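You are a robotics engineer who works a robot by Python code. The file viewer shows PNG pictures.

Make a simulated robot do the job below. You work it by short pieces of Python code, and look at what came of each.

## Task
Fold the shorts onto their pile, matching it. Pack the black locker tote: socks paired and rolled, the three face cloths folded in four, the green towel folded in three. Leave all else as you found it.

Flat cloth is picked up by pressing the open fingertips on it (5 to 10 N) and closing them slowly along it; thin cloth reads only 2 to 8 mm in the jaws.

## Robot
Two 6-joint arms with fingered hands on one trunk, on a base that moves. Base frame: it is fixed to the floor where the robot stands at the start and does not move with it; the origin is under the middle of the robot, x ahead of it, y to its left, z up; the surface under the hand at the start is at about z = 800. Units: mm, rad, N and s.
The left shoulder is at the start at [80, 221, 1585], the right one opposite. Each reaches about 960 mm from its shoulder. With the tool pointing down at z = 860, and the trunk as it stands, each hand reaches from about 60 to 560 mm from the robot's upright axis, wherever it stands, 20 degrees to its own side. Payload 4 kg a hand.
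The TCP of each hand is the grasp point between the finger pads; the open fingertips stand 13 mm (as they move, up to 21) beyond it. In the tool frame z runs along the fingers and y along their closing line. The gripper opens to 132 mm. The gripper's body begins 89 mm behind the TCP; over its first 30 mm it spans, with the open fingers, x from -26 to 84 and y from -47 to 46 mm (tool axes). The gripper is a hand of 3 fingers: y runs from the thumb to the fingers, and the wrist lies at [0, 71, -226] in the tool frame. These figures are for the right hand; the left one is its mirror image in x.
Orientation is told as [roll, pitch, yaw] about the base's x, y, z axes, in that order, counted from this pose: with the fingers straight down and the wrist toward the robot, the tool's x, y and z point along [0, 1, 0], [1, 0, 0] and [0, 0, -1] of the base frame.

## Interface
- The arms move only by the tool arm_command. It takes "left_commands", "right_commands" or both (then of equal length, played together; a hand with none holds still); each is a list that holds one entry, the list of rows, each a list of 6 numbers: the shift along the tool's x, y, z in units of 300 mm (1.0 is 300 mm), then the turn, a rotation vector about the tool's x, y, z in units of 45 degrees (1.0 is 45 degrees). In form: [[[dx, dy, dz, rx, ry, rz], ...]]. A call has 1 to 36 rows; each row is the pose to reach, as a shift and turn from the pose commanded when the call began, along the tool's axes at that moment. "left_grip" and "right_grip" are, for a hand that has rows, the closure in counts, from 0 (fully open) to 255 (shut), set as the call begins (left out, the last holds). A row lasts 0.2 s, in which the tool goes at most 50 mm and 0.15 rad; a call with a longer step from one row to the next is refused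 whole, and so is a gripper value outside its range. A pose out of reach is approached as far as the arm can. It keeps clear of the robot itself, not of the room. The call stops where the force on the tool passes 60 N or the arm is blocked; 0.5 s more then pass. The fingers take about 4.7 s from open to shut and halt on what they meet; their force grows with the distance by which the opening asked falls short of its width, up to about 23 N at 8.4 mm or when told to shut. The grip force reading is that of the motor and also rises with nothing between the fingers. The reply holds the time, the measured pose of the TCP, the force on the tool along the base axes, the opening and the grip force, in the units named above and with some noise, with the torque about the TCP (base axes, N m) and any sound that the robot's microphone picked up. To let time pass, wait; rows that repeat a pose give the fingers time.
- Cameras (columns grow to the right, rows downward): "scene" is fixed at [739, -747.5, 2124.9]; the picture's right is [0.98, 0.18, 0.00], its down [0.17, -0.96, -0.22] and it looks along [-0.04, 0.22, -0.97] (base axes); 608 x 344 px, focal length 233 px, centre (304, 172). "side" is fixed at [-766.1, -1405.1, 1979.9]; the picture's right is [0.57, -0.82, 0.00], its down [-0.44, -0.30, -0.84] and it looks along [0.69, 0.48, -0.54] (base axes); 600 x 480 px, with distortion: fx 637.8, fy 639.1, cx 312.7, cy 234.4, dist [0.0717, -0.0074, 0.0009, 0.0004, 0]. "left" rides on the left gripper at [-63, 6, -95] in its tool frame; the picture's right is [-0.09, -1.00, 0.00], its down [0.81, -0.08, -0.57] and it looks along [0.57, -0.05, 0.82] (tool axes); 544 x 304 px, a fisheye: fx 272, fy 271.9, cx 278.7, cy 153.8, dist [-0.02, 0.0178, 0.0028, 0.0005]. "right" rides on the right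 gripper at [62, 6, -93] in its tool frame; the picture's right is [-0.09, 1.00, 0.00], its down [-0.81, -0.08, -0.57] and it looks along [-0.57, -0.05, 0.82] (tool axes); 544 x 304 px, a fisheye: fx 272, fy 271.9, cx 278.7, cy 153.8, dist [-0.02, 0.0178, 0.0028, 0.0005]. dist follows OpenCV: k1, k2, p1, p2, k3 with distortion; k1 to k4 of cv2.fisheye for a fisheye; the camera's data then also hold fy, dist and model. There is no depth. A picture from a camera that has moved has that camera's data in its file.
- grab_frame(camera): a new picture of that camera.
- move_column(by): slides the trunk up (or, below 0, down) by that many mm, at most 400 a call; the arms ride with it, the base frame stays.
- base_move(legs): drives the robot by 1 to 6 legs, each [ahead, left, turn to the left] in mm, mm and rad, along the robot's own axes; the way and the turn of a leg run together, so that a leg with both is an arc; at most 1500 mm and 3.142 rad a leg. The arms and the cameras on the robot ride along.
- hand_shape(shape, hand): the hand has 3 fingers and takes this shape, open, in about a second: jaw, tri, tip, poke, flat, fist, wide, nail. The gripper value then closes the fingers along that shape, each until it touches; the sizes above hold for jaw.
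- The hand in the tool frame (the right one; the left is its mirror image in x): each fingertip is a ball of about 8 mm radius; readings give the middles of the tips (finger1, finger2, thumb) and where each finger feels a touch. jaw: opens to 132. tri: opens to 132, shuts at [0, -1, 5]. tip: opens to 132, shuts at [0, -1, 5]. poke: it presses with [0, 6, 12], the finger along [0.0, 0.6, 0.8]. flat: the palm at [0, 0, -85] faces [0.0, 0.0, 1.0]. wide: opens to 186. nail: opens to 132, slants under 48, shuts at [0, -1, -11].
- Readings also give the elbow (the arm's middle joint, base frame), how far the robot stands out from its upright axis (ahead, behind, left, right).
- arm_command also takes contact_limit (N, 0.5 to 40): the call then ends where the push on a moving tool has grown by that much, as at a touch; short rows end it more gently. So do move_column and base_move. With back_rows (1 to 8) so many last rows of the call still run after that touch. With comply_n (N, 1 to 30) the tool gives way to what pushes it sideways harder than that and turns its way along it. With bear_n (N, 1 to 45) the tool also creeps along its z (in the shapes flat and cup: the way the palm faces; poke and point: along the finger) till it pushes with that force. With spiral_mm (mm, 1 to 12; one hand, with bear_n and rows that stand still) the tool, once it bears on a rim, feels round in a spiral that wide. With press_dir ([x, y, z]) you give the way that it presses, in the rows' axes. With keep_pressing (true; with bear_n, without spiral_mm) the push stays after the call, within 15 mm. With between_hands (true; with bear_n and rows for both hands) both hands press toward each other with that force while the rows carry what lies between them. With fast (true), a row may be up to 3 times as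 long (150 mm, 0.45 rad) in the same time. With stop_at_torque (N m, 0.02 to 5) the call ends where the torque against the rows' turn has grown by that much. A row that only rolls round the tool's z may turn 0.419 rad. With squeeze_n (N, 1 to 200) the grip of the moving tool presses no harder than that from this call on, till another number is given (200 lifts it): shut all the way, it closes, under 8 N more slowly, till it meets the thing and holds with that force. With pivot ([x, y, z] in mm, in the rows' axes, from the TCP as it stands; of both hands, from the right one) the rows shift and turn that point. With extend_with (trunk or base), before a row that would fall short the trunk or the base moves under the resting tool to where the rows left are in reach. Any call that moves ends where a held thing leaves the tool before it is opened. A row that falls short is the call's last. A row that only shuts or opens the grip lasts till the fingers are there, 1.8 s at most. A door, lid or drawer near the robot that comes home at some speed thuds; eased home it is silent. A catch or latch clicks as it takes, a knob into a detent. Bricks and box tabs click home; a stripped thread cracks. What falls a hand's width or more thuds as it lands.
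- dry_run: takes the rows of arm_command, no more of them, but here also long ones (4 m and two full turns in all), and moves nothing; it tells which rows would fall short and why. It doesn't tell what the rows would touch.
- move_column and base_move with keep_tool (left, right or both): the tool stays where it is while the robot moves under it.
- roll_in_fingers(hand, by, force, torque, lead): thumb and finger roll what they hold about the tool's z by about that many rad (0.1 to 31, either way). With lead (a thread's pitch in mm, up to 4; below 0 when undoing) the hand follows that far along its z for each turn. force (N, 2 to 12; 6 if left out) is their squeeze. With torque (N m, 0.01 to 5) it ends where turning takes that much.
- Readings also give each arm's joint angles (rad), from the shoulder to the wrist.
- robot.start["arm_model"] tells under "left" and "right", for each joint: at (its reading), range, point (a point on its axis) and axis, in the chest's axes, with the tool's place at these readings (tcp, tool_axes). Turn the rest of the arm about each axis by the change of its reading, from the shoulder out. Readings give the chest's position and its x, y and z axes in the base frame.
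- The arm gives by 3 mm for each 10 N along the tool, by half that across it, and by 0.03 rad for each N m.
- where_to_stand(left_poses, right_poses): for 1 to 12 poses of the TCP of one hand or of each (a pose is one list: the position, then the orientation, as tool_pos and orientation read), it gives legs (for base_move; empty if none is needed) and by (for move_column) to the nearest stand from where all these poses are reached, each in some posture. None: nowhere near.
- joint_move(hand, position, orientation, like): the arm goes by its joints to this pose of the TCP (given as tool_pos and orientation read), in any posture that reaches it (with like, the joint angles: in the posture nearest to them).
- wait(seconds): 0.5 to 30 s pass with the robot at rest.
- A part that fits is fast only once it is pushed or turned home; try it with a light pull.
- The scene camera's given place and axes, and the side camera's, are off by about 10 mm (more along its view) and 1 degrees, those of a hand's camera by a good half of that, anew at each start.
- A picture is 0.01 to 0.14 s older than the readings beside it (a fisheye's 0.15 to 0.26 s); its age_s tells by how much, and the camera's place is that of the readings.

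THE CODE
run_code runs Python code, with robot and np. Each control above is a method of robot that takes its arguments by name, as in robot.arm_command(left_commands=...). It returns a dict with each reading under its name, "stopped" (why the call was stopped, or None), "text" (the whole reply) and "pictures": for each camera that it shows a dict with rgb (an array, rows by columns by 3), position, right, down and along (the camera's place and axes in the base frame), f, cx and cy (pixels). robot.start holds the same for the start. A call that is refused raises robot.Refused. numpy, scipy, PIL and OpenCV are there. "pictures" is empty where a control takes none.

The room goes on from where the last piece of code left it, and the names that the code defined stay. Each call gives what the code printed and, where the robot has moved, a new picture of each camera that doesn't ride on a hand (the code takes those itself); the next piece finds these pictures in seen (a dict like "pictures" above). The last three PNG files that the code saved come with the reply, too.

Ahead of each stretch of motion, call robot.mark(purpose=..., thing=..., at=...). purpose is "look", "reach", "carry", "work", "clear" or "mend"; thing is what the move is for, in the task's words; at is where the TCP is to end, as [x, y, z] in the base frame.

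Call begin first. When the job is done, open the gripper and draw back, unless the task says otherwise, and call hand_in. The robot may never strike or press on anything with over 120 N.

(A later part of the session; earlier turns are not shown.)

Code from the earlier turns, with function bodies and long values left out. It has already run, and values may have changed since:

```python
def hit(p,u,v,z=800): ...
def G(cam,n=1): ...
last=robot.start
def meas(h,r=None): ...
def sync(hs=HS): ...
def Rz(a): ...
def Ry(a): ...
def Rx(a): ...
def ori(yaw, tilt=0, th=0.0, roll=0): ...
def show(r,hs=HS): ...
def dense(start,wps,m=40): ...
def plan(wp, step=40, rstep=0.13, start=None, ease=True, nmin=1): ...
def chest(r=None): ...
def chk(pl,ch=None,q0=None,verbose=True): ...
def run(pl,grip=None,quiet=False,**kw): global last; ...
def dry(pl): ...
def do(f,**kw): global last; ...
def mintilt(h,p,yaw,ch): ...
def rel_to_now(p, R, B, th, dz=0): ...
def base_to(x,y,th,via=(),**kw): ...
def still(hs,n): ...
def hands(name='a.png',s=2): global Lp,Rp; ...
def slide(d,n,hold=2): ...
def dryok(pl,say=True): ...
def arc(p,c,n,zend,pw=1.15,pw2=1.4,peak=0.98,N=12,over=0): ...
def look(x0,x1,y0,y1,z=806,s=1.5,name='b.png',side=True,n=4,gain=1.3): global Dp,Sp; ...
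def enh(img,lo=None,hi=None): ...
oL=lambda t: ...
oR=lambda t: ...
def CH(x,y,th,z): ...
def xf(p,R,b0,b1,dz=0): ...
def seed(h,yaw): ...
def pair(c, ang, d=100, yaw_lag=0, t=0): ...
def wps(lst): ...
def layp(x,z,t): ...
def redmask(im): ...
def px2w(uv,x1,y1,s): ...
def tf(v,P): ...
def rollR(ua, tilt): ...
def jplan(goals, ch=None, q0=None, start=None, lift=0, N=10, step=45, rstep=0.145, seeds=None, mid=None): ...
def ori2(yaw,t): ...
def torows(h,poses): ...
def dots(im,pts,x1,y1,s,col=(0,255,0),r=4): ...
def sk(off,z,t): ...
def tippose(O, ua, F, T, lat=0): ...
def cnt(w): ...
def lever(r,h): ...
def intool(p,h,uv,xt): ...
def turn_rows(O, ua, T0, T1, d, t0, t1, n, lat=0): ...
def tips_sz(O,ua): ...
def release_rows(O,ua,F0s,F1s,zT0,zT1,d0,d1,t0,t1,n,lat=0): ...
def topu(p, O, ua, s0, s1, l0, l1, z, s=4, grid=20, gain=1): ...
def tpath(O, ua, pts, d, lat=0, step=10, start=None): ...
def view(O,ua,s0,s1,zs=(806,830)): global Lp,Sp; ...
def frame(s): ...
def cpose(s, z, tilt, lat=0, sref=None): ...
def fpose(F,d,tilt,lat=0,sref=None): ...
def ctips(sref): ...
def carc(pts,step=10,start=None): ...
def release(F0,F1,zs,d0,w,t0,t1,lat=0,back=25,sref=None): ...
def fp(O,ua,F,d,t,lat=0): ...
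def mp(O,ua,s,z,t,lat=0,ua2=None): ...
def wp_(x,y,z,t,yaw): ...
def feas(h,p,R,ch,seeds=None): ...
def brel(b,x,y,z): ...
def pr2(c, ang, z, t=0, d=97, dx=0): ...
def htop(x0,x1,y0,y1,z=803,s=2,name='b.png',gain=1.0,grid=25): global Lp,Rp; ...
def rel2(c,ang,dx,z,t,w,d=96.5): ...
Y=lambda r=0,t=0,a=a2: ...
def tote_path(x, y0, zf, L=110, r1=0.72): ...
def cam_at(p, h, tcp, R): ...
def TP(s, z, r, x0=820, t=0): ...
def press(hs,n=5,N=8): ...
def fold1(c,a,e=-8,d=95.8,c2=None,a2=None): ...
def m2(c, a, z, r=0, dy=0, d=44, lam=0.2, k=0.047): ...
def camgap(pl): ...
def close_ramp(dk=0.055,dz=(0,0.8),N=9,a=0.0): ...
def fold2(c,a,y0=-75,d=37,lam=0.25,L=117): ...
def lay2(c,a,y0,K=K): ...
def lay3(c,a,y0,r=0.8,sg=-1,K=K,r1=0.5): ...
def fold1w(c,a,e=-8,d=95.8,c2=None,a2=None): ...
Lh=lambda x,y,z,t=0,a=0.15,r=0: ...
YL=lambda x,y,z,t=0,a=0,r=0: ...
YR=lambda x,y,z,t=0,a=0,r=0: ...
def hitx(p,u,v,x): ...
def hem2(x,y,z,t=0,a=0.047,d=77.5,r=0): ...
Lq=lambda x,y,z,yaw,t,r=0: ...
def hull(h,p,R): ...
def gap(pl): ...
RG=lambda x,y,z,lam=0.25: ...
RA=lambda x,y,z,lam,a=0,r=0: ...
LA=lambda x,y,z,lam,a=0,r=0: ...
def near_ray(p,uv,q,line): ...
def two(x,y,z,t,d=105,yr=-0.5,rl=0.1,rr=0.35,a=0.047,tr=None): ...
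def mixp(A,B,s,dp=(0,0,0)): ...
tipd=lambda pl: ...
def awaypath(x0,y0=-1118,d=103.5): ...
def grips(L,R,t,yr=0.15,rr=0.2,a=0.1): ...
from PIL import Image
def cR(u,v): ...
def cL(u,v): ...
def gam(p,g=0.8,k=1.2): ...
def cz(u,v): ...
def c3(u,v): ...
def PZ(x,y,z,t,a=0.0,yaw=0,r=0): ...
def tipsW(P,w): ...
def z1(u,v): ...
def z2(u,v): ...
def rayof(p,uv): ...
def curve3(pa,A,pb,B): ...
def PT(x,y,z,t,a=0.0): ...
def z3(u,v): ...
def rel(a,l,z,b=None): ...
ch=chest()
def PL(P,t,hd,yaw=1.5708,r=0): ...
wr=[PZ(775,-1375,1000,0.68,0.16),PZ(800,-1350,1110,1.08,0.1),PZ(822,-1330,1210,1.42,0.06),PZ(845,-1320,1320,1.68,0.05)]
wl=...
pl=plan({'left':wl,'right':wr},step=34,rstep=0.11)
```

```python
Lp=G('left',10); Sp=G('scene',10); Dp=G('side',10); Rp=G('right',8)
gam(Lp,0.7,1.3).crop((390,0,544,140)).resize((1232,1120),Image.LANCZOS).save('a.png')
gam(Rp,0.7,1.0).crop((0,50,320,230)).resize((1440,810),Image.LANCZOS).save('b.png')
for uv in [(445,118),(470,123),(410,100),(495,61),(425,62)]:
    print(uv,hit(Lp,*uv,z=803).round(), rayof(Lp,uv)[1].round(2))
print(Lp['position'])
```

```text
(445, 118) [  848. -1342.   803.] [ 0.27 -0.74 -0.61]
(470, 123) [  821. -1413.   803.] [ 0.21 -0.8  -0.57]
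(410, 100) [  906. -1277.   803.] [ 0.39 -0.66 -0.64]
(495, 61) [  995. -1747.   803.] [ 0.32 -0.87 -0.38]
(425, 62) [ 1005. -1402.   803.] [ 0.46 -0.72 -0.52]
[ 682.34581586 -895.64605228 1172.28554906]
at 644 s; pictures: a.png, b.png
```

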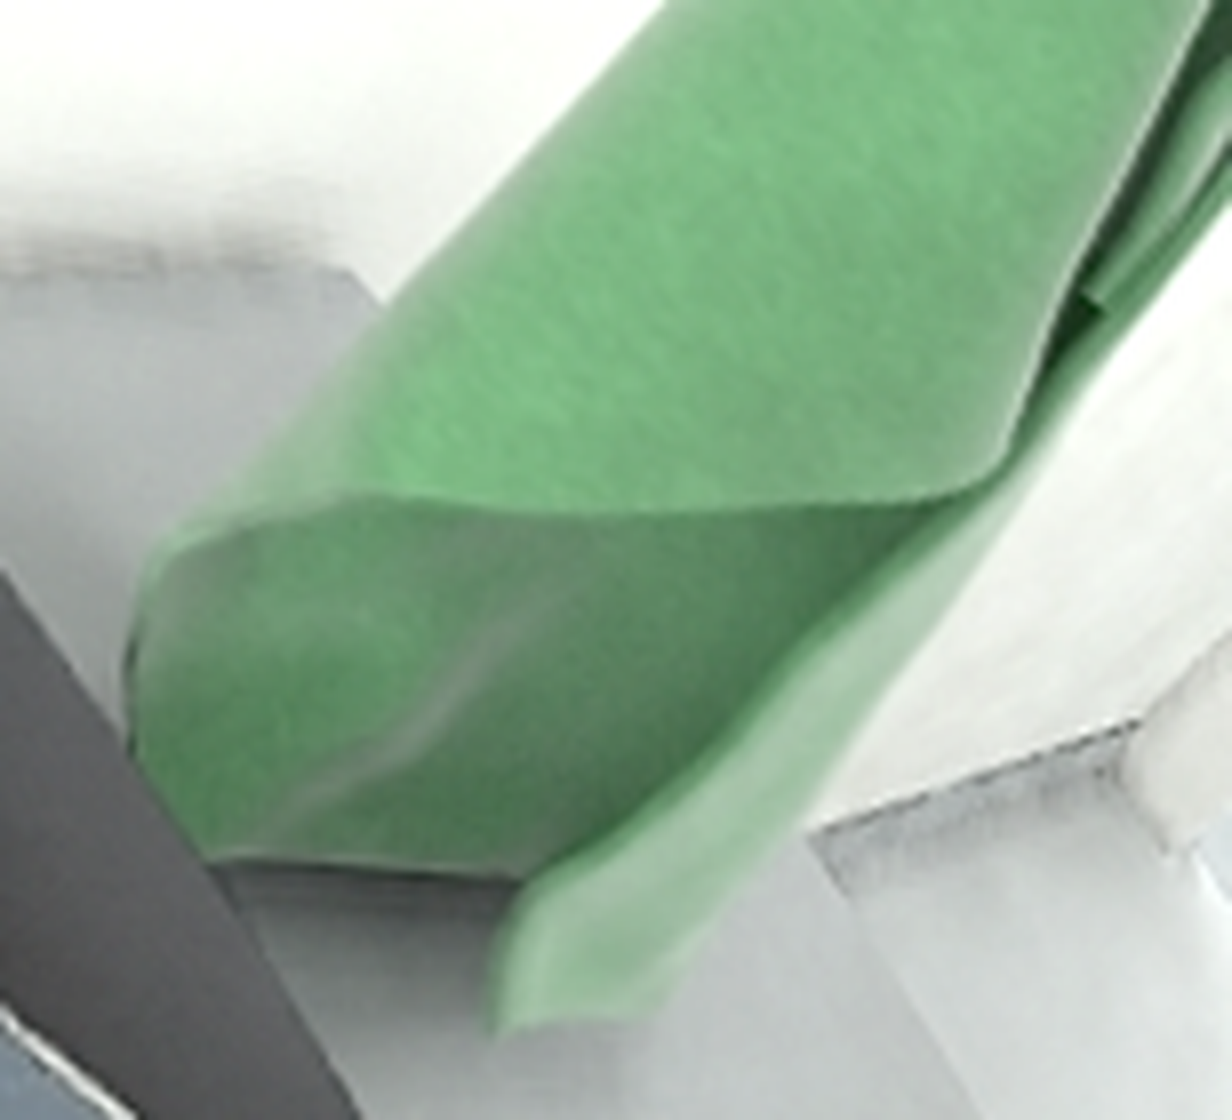

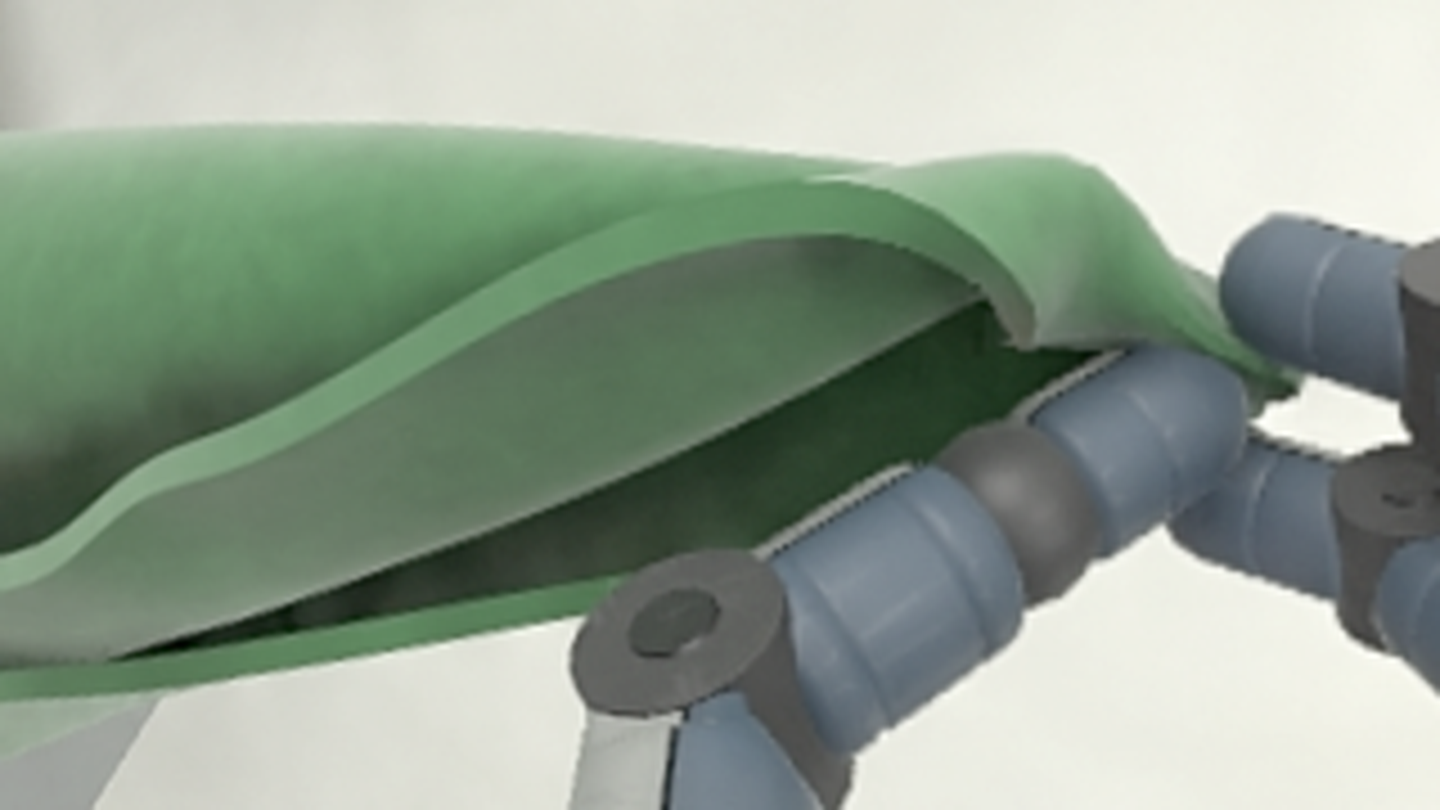

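```python
Rq=G('right',4)
a=gam(Rp,0.7,1.0).crop((220,95,320,185)).resize((700,630),Image.LANCZOS); b=gam(Rq,0.7,1.0).crop((220,95,320,185)).resize((700,630),Image.LANCZOS)
im=Image.new('RGB',(1400,630)); im.paste(a,(0,0)); im.paste(b,(700,0)); im.save('a.png')
ax=np.array([850,-1320.])
def onaxis(p,uv,c):
    o,d=rayof(p,uv); s=((c-o[:2])@d[:2])/(d[:2]@d[:2]); return (o+d*s).round()
for nm,uv in [('A2',(1095,305)),('B1',(500,1035)),('wrap',(1000,465)),('wrap2',(380,495)),('B2?',(200,860))]:
    print(nm,onaxis(Lp,(390+uv[0]/8,uv[1]/8),ax))
gam(Sp).crop((280,300,360,344)).resize((1280,704),Image.LANCZOS).save('b.png')
```

```text
A2 [  824. -1328.  1055.]
B1 [  814. -1331.   814.]
wrap [  819. -1330.  1017.]
wrap2 [  909. -1286.   911.]
B2? [  896. -1295.   786.]
at 647 s; pictures: a.png, b.png
```

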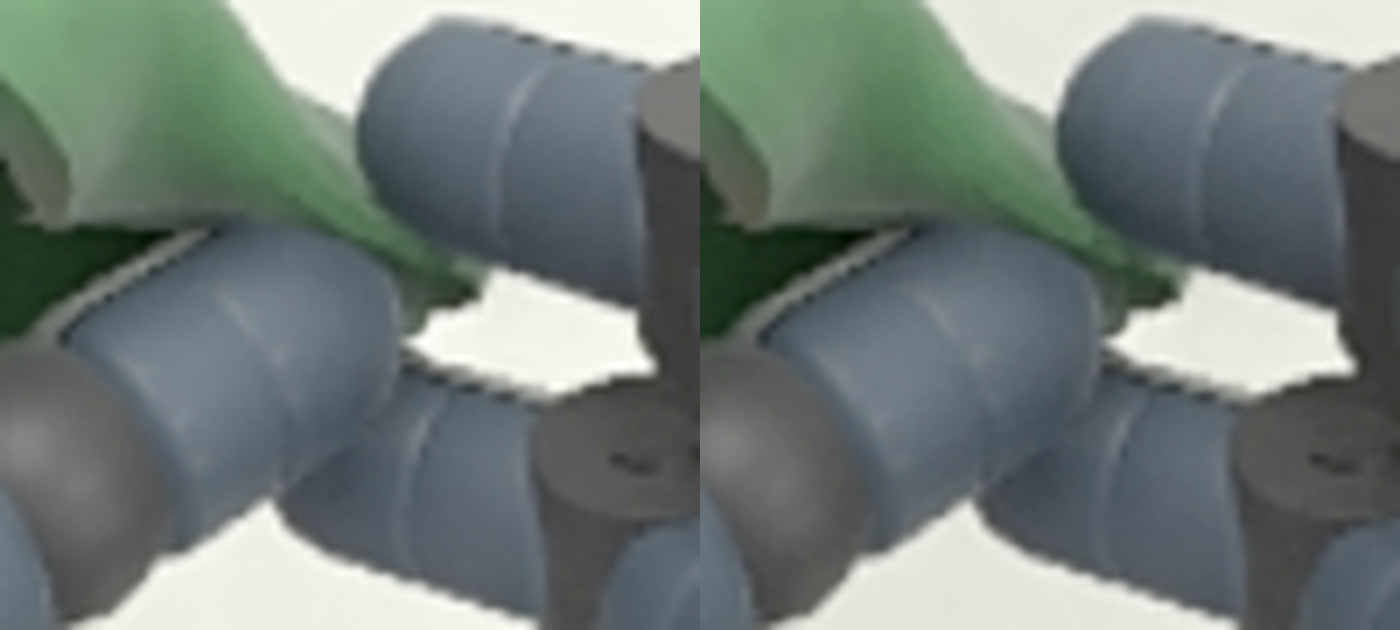

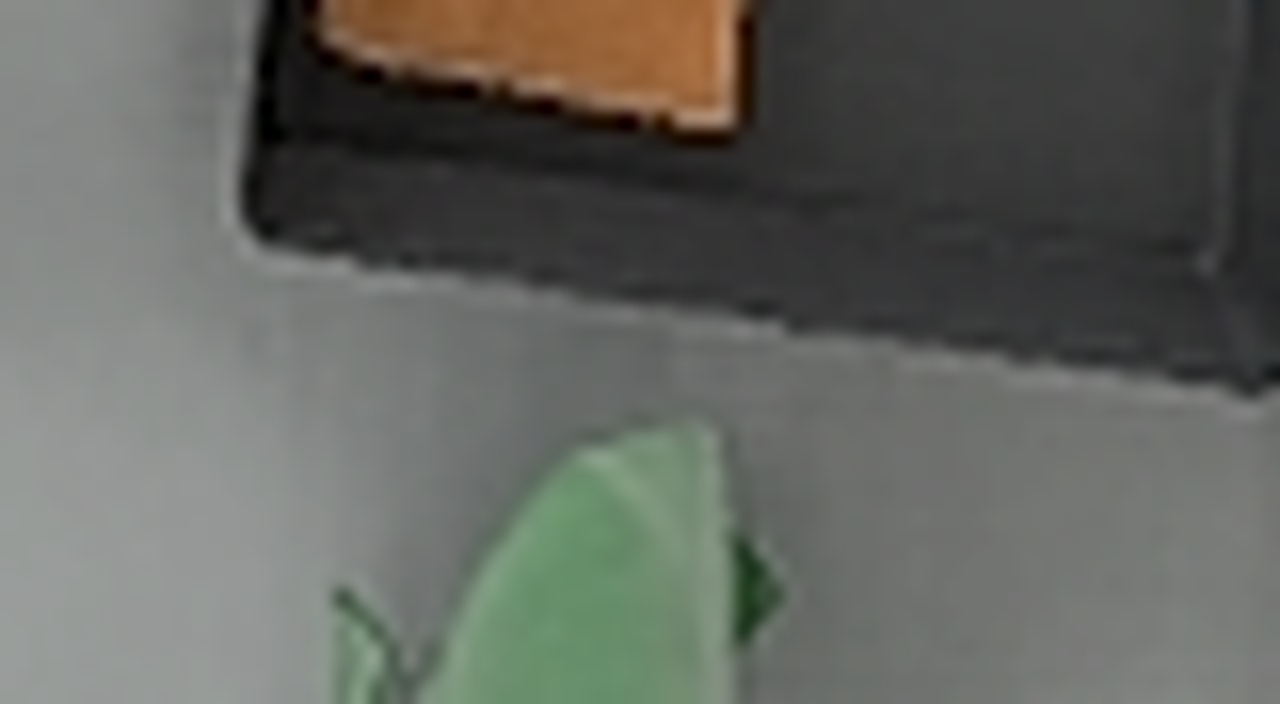

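```python
robot.mark(purpose="carry",thing="green towel",at=[770,-610,1370])
do(robot.move_column,by=50)
r=base_to(205,-420,0.047,via=[(105,-1100,0.047),(95,-520,0.047)])
hands('h.png',2)
```

```text
t 648.0 stopped None base [298.3, -1129.7, 0.048] chest z 1584.9
  left [728.7, -924.2, 1133.4] [-1.1, -0.002, 1.222] F [-1.6, -0.6, -3.0] w 50.9 gf 0.1 tips [[-12.2, 33.5, 5.0], [11.9, 34.5, 5.1], [0.4, -34.7, 4.7]]
  right [844.1, -1318.4, 1368.0] [-3.1, -1.463, -3.133] F [-1.3, -1.9, -3.9] w 8.0 gf 23.1 tips [[11.6, 9.8, 4.5], [-11.7, 1.2, 0.4], [0.3, -5.2, -0.2]]
t 654.2 stopped None base [194.6, -415.5, 0.061] chest z 1584.8
  left [629.8, -202.6, 1132.9] [-1.1, 0.003, 1.234] F [-1.6, -1.0, -2.6] w 50.9 gf 0.0 tips [[-12.2, 33.5, 5.0], [11.9, 34.5, 5.1], [0.4, -34.7, 4.7]]
  right [749.9, -595.1, 1368.1] [-3.088, -1.463, -3.131] F [-1.8, -2.3, -3.6] w 8.0 gf 23.5 tips [[11.6, 9.8, 4.5], [-11.7, 1.2, 0.4], [0.3, -5.2, -0.2]]
at 654 s; pictures: scene, side, h.png
```

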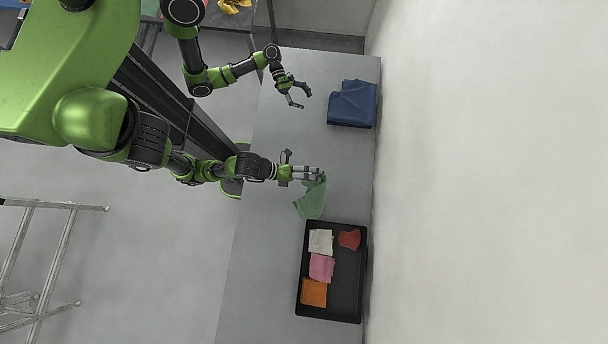

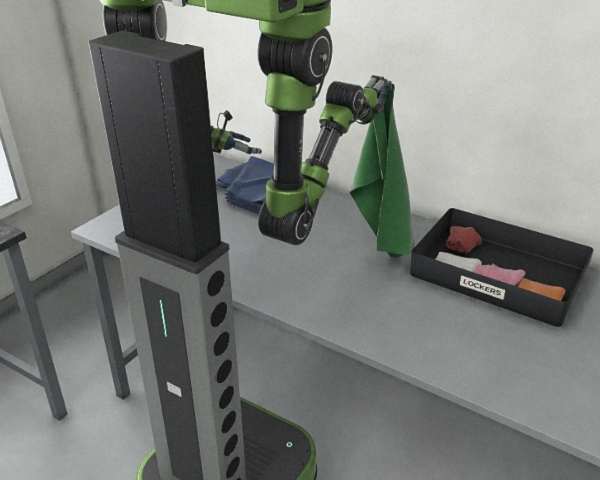

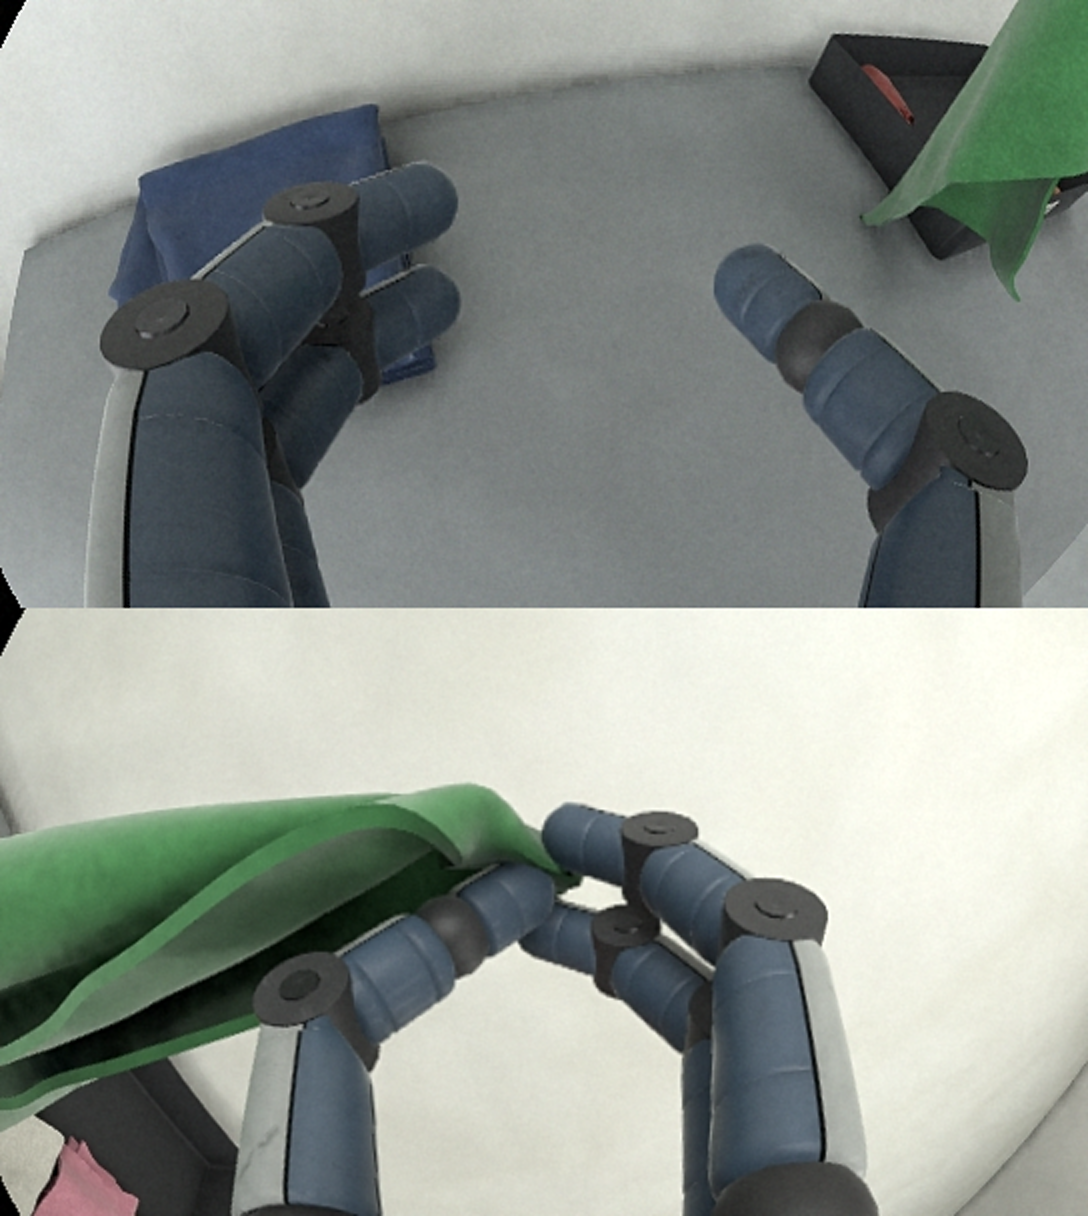

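```python
import time; time.sleep(2)
Dp=G('side',6); Lp=G('left',4); Sp=G('scene',4)
gam(Dp,0.7,1.2).crop((330,65,440,275)).resize((660,1260),Image.LANCZOS).save('a.png')
gam(Lp,0.7,1.3).crop((410,0,544,160)).resize((938,1120),Image.LANCZOS).save('b.png')
gam(Sp,0.8,1.2).crop((270,145,345,230)).resize((900,1020),Image.LANCZOS).save('c.png')
```

```text
at 658 s; pictures: a.png, b.png, c.png
```

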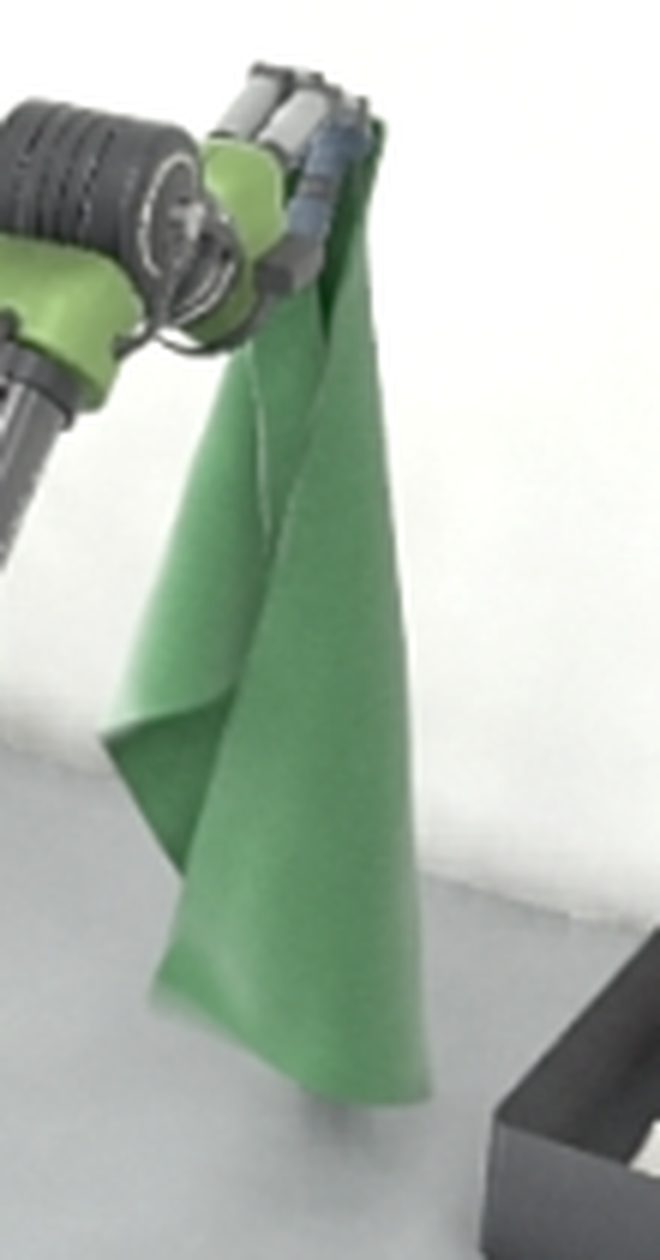

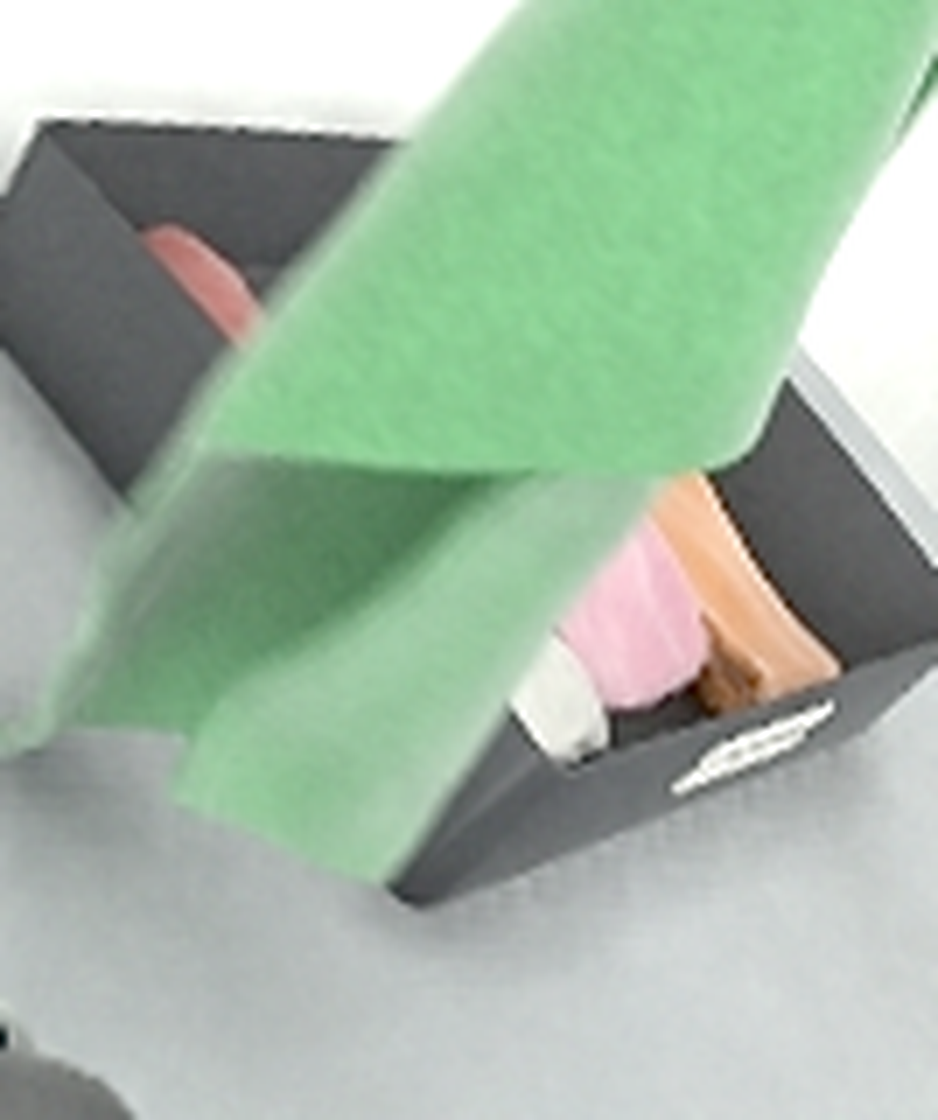

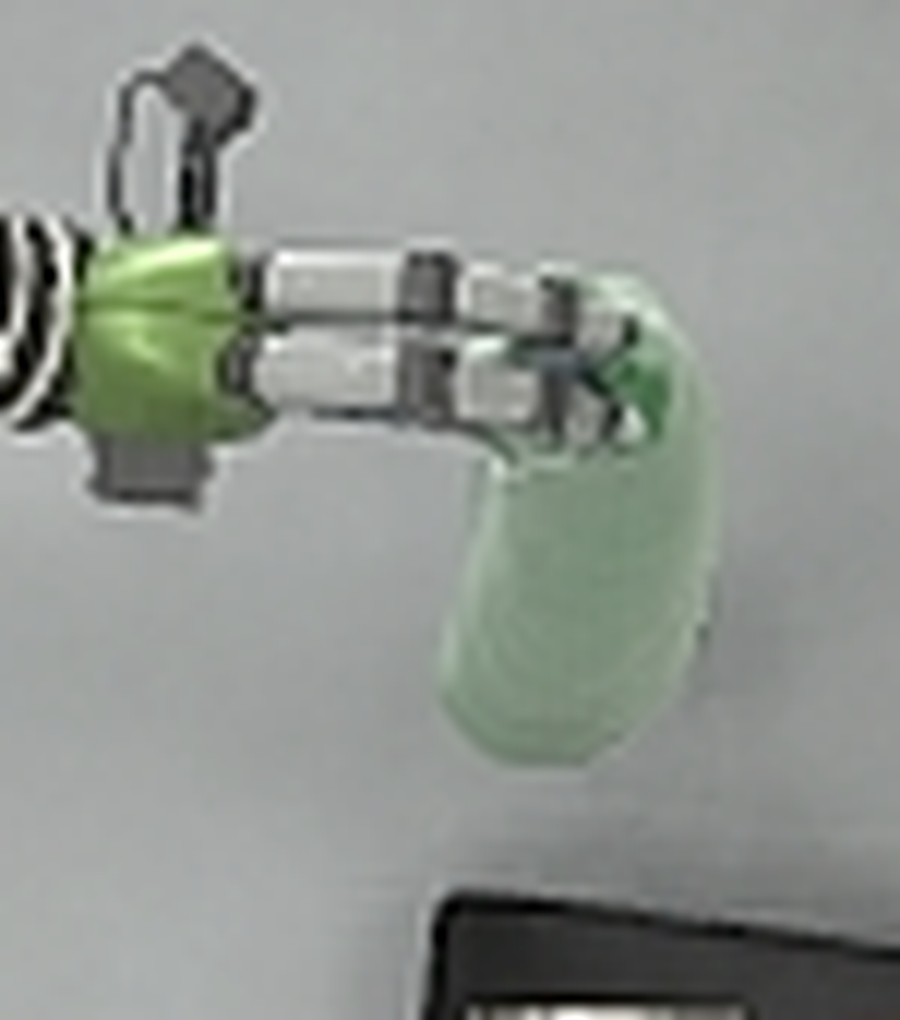

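```python
ch=chest()
for P,t,hd in [((500,-320,1010),0.9,-0.6),((520,-330,1000),0.7,-0.6),((540,-330,1000),0.8,-0.4),((590,-440,930),0.9,-0.3),((590,-440,930),0.9,-0.6),((590,-440,930),1.2,-0.2),((590,-440,930),0.6,0.0)]:
    print(P,t,hd,feas('left',*PL(P,t,hd),ch)[0])
wr=[PZ(850,-530,1378,1.62,0.06),PZ(925,-485,1372,1.55,0.06),PZ(900,-478,1345,1.5,0.06),PZ(780,-478,1300,1.5,0.06),PZ(660,-478,1250,1.48,0.06),PZ(570,-478,1198,1.45,0.06)]
wl=[PL((615,-215,1120),1.07,-0.36),PL((600,-230,1105),1.04,-0.38),PL((590,-240,1095),1.02,-0.4),PL((570,-262,1070),0.97,-0.44),PL((548,-288,1042),0.92,-0.48),PL((530,-310,1020),0.88,-0.5)]
pl=plan({'left':wl,'right':wr},step=28,rstep=0.1)
chk(pl); print(dryok(pl)); print(gap(pl))
```

```text
(500, -320, 1010) 0.9 -0.6 (0.0, -0.5, 4)
(520, -330, 1000) 0.7 -0.6 (0.0, -0.54, 4)
(540, -330, 1000) 0.8 -0.4 (0.0, -0.58, 1)
(590, -440, 930) 0.9 -0.3 (0.0, -0.82, 1)
(590, -440, 930) 0.9 -0.6 (0.0, -0.87, 1)
(590, -440, 930) 1.2 -0.2 (0.0, -0.22, 3)
(590, -440, 930) 0.6 0.0 (0.0, -0.9, 1)
left n 23 maxerr [0.03 0.  ] bad [] margins [1.4  0.55 0.45 1.64 0.34 2.57] maxdq 0.03 wrist xmax 463.0 elbow zmin 1224.0 min|q5| 1.42
right n 23 maxerr [0.02 0.  ] bad [] margins [0.82 0.53 0.06 2.22 0.5  1.96] maxdq 0.13 wrist xmax 701.0 elbow zmin 1208.0 min|q5| 1.36
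arms apart min 247 at 22
left hand would fall short: row 6, 7, 8, 9, 10, 11, 12, 13, 14, 15, 16, 17, 18, 19, 20, 21, 22, 23 (row 6: the arm would meet the robot's body; short by 3.0 mm and 0.0 rad; another posture of the arm reaches the last pose; with extend_with the robot looks for a place from which the rows are in reach)
False
[318. 314. 311. 307. 306. 300. 292. 288. 273. 261. 251. 242. 226. 207. 190. 175. 161. 150. 139. 128. 117. 107. 103.]
at 661 s; pictures: scene, side
```

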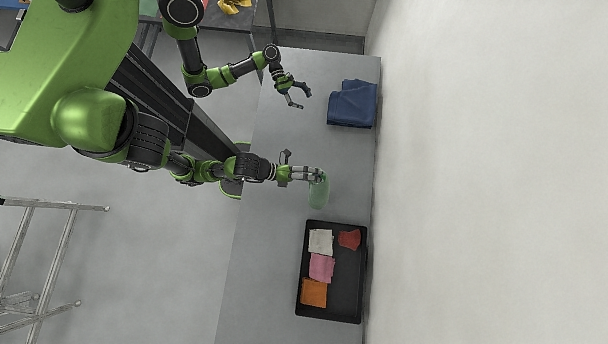

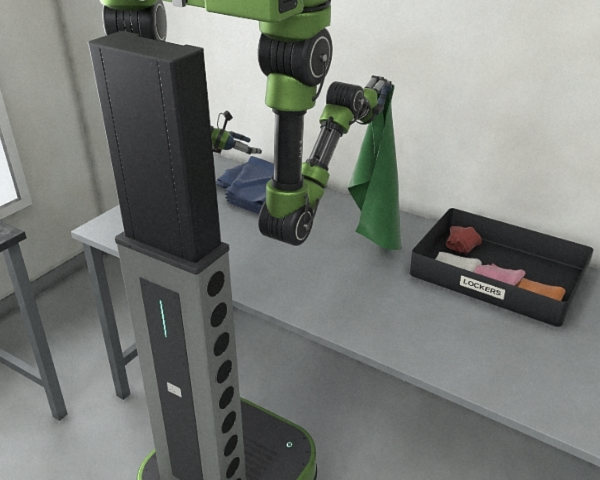

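```python
def tryp(h,poses,step=60):
    pl=plan({h:poses},step=step,rstep=0.2,ease=False)
    r=robot.dry_run(**{h+'_commands':[torows(h,pl[h][:36])]})
    t=r['text'] if isinstance(r,dict) else str(r)
    return t[:170].replace('\n',' ')
print(last['left_elbow'] if 'left_elbow' in last else [k for k in last if 'elbow' in k], last['left_joint angles'])
for P,t,hd,yw in [((590,-440,930),0.9,-0.3,1.57),((590,-440,930),0.6,0.0,1.57),((590,-440,930),0.6,-0.6,1.57),((590,-440,930),0.9,-0.9,1.57),((650,-440,930),0.9,-0.3,1.57),((650,-440,930),0.6,-0.3,1.57),((590,-440,930),0.4,-0.9,1.57),((590,-440,930),0.9,-0.3,0.8),((590,-440,930),0.9,-0.9,0.0),((590,-440,930),0.6,-1.2,0.0)]:
    print(P,t,hd,yw,tryp('left',[PL((680,-300,1030),0.5*(t+1.1),0.5*(hd-0.35),0.5*(yw+1.57)),PL(P,t,hd,yw)]))
```

```text
[165.0, -246.0, 1224.9] [0.473, -0.401, 0.0, 2.115, 1.227, -1.674, 0.433]
(590, -440, 930) 0.9 -0.3 1.57 every row is in reach left fingertips at the last pose, as now bent (base frame): [[609.0, -412.0, 937.0], [595.0, -407.0, 918.0], [582.0, -476.0, 928.0]]
(590, -440, 930) 0.6 0.0 1.57 every row is in reach left fingertips at the last pose, as now bent (base frame): [[601.0, -407.0, 934.0], [581.0, -407.0, 920.0], [591.0, -476.0, 927.0]]
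(590, -440, 930) 0.6 -0.6 1.57 every row is in reach left fingertips at the last pose, as now bent (base frame): [[618.0, -420.0, 934.0], [602.0, -409.0, 920.0], [571.0, -471.0, 927.0]]
(590, -440, 930) 0.9 -0.9 1.57 every row is in reach left fingertips at the last pose, as now bent (base frame): [[622.0, -429.0, 937.0], [613.0, -417.0, 918.0], [563.0, -466.0, 928.0]]
(650, -440, 930) 0.9 -0.3 1.57 every row is in reach left fingertips at the last pose, as now bent (base frame): [[669.0, -412.0, 937.0], [655.0, -407.0, 918.0], [642.0, -476.0, 928.0]]
(650, -440, 930) 0.6 -0.3 1.57 every row is in reach left fingertips at the last pose, as now bent (base frame): [[670.0, -412.0, 934.0], [651.0, -406.0, 920.0], [640.0, -475.0, 927.0]]
(590, -440, 930) 0.4 -0.9 1.57 every row is in reach left fingertips at the last pose, as now bent (base frame): [[623.0, -430.0, 931.0], [609.0, -413.0, 922.0], [562.0, -464.0, 926.0]]
(590, -440, 930) 0.9 -0.3 0.8 every row is in reach left fingertips at the last pose, as now bent (base frame): [[616.0, -433.0, 953.0], [611.0, -414.0, 940.0], [570.0, -462.0, 909.0]]
(590, -440, 930) 0.9 -0.9 0.0 every row is in reach left fingertips at the last pose, as now bent (base frame): [[594.0, -468.0, 954.0], [613.0, -453.0, 954.0], [577.0, -427.0, 900.0]]
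(590, -440, 930) 0.6 -1.2 0.0 every row is in reach left fingertips at the last pose, as now bent (base frame): [[588.0, -474.0, 946.0], [611.0, -465.0, 946.0], [579.0, -417.0, 907.0]]
at 662 s; pictures: scene, side
```

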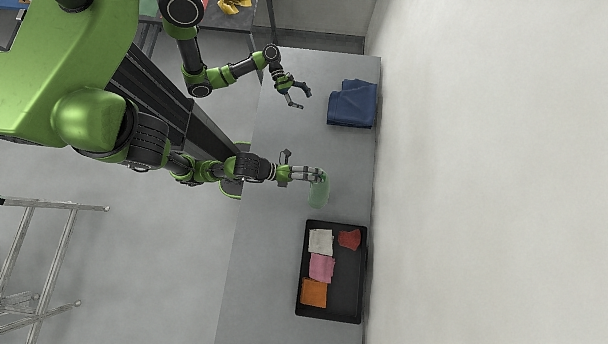

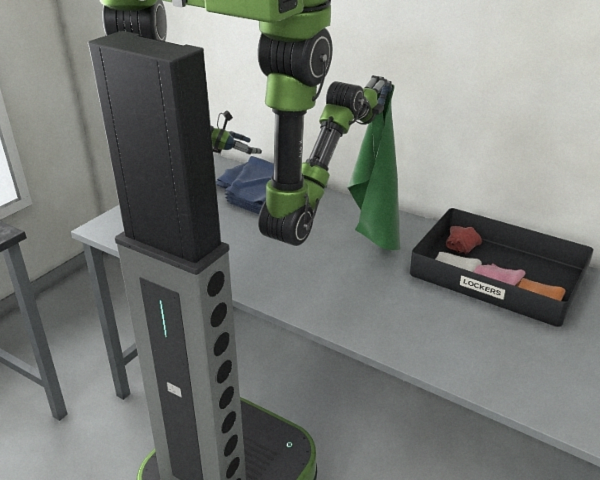

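```python
wl=[PL((640,-215,1120),1.07,-0.36),PL((648,-230,1105),1.03,-0.38),PL((648,-242,1095),1.0,-0.4),PL((635,-275,1065),0.93,-0.45),PL((612,-310,1035),0.86,-0.5),PL((590,-340,1010),0.8,-0.55)]
pl=plan({'left':wl,'right':wr},step=28,rstep=0.1)
chk(pl); print(dryok(pl)); print(gap(pl))
```

```text
left n 23 maxerr [0. 0.] bad [] margins [1.41 0.75 0.46 1.64 0.35 2.39] maxdq 0.04 wrist xmax 504.0 elbow zmin 1218.0 min|q5| 1.38
right n 23 maxerr [0.02 0.  ] bad [] margins [0.82 0.53 0.06 2.22 0.5  1.96] maxdq 0.13 wrist xmax 701.0 elbow zmin 1208.0 min|q5| 1.36
arms apart min 232 at 22
True
[318. 312. 307. 299. 294. 292. 288. 278. 263. 242. 222. 203. 187. 173. 160. 149. 138. 126. 115. 108. 105.  95.  91.]
at 662 s; pictures: scene, side
```

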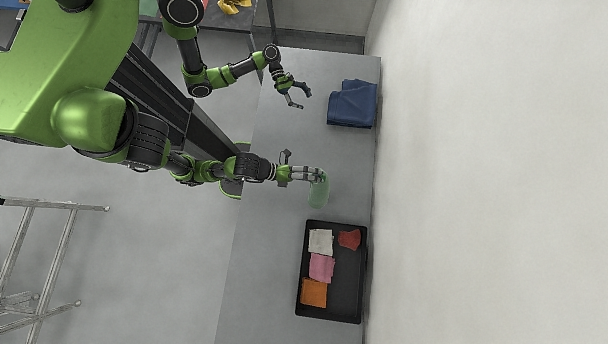

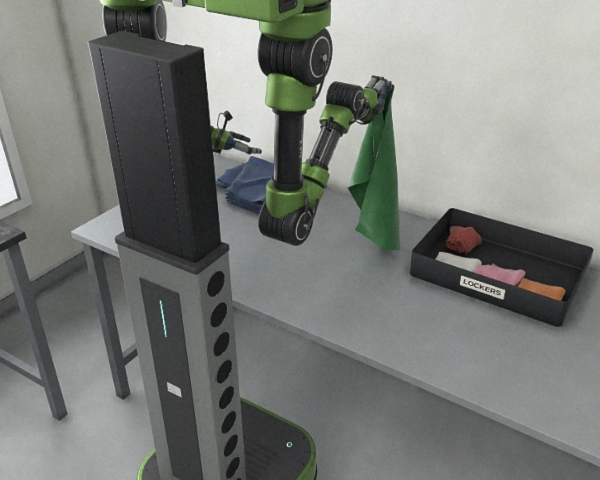

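```python
wr=[PZ(850,-530,1378,1.62,0.06),PZ(925,-485,1368,1.55,0.06),PZ(905,-478,1332,1.5,0.06),PZ(790,-478,1280,1.5,0.06),PZ(670,-478,1235,1.48,0.06),PZ(575,-478,1192,1.45,0.06)]
pl=plan({'left':wl,'right':wr},step=26,rstep=0.1)
robot.mark(purpose="work",thing="green towel",at=[575,-478,1192])
r=run(pl,grip={'left':cnt(44)})
hands('h.png',2)
```

```text
t 668.2 stopped None base [194.4, -415.7, 0.061] chest z 1584.8
  left [588.2, -341.6, 1010.7] [-0.799, -0.004, 1.024] F [-1.1, 0.2, -1.6] w 45.0 gf 0.1 tips [[-12.2, 31.3, 5.0], [12.2, 29.5, 6.6], [1.0, -30.9, 3.9]]
  right [573.0, -479.6, 1192.8] [0.004, -1.454, 0.056] F [-0.8, -2.4, -3.8] w 7.9 gf 22.8 tips [[11.8, 9.2, 3.8], [-11.7, 1.2, 0.4], [0.4, -5.0, 0.1]]
   left joints allow a turn about the tool's z of [4.189, -1.571]
   right joints allow a turn about the tool's z of [1.396, -4.538]
at 668 s; pictures: scene, side, h.png
```

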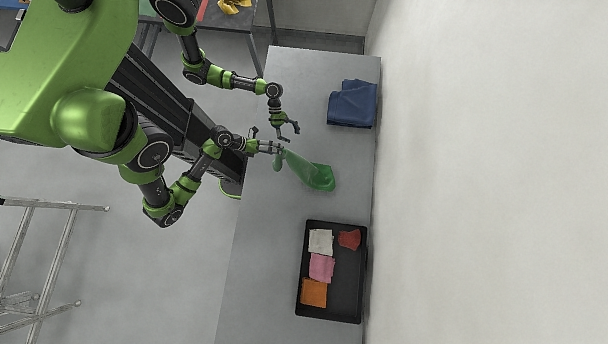

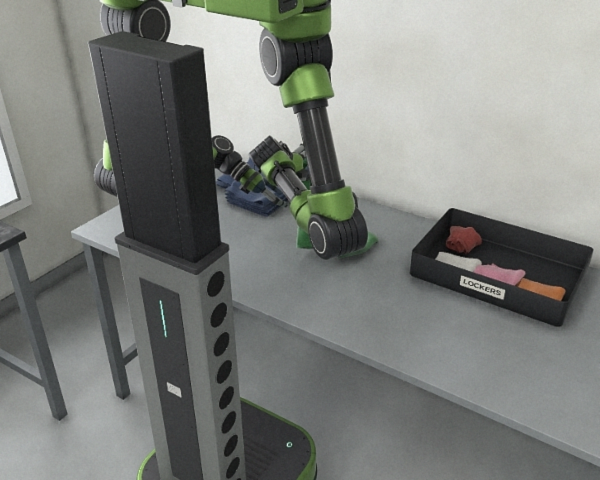

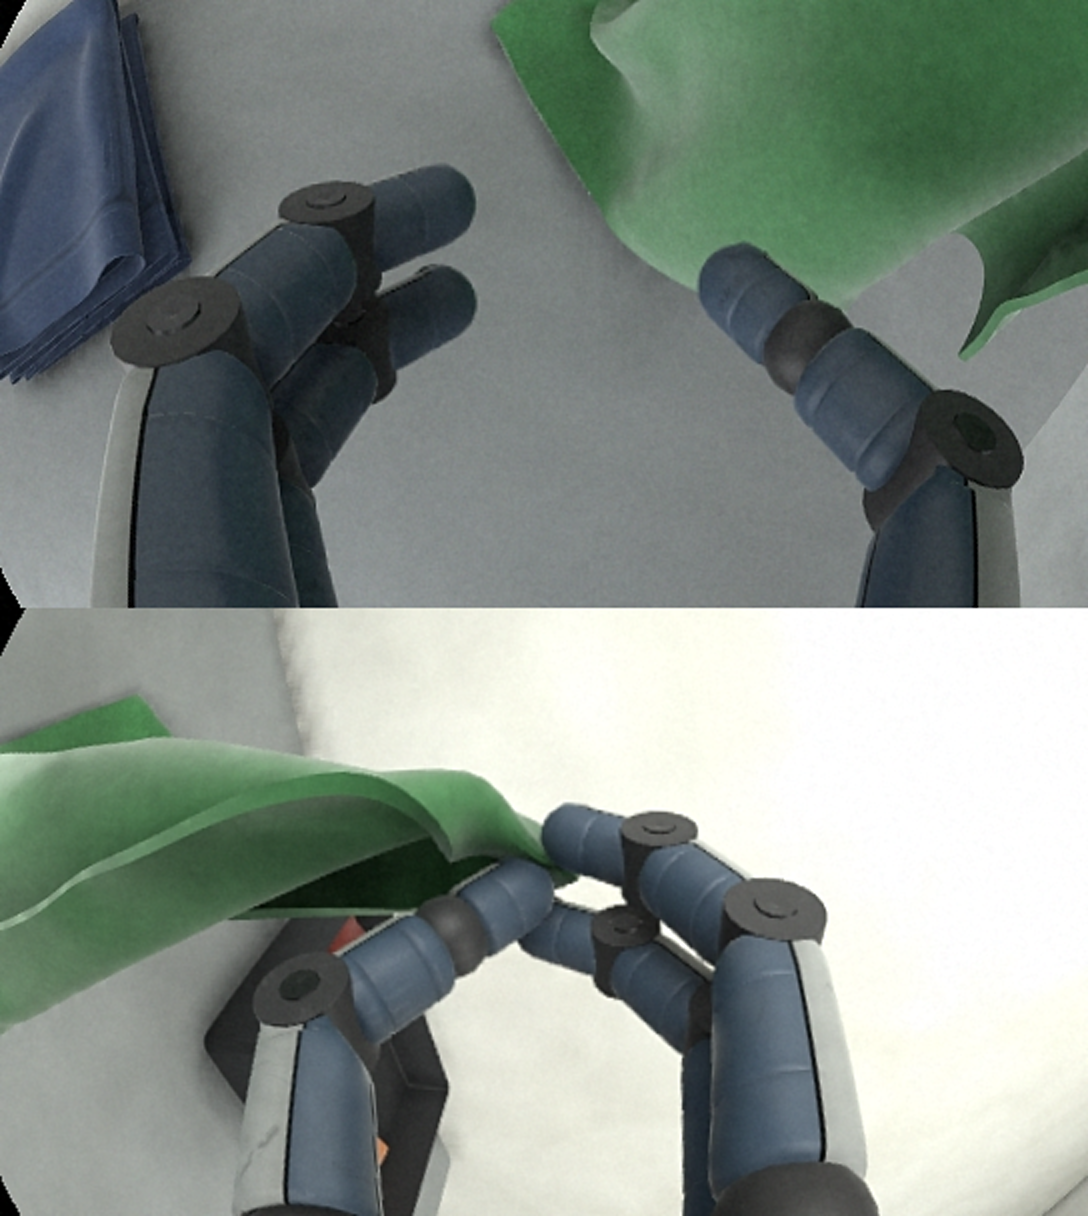

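```python
time.sleep(1.5)
Lp=G('left',6); Sp=G('scene',8); Dp=G('side',8)
gam(Lp,0.7,1.2).crop((384,40,544,220)).resize((960,1080),Image.LANCZOS).save('a.png')
gam(Sp,0.8,1.2).crop((255,125,345,200)).resize((1260,1050),Image.LANCZOS).save('b.png')
gam(Dp,0.7,1.2).crop((270,170,390,270)).resize((1080,900),Image.LANCZOS).save('c.png')
```

```text
at 671 s; pictures: a.png, b.png, c.png
```

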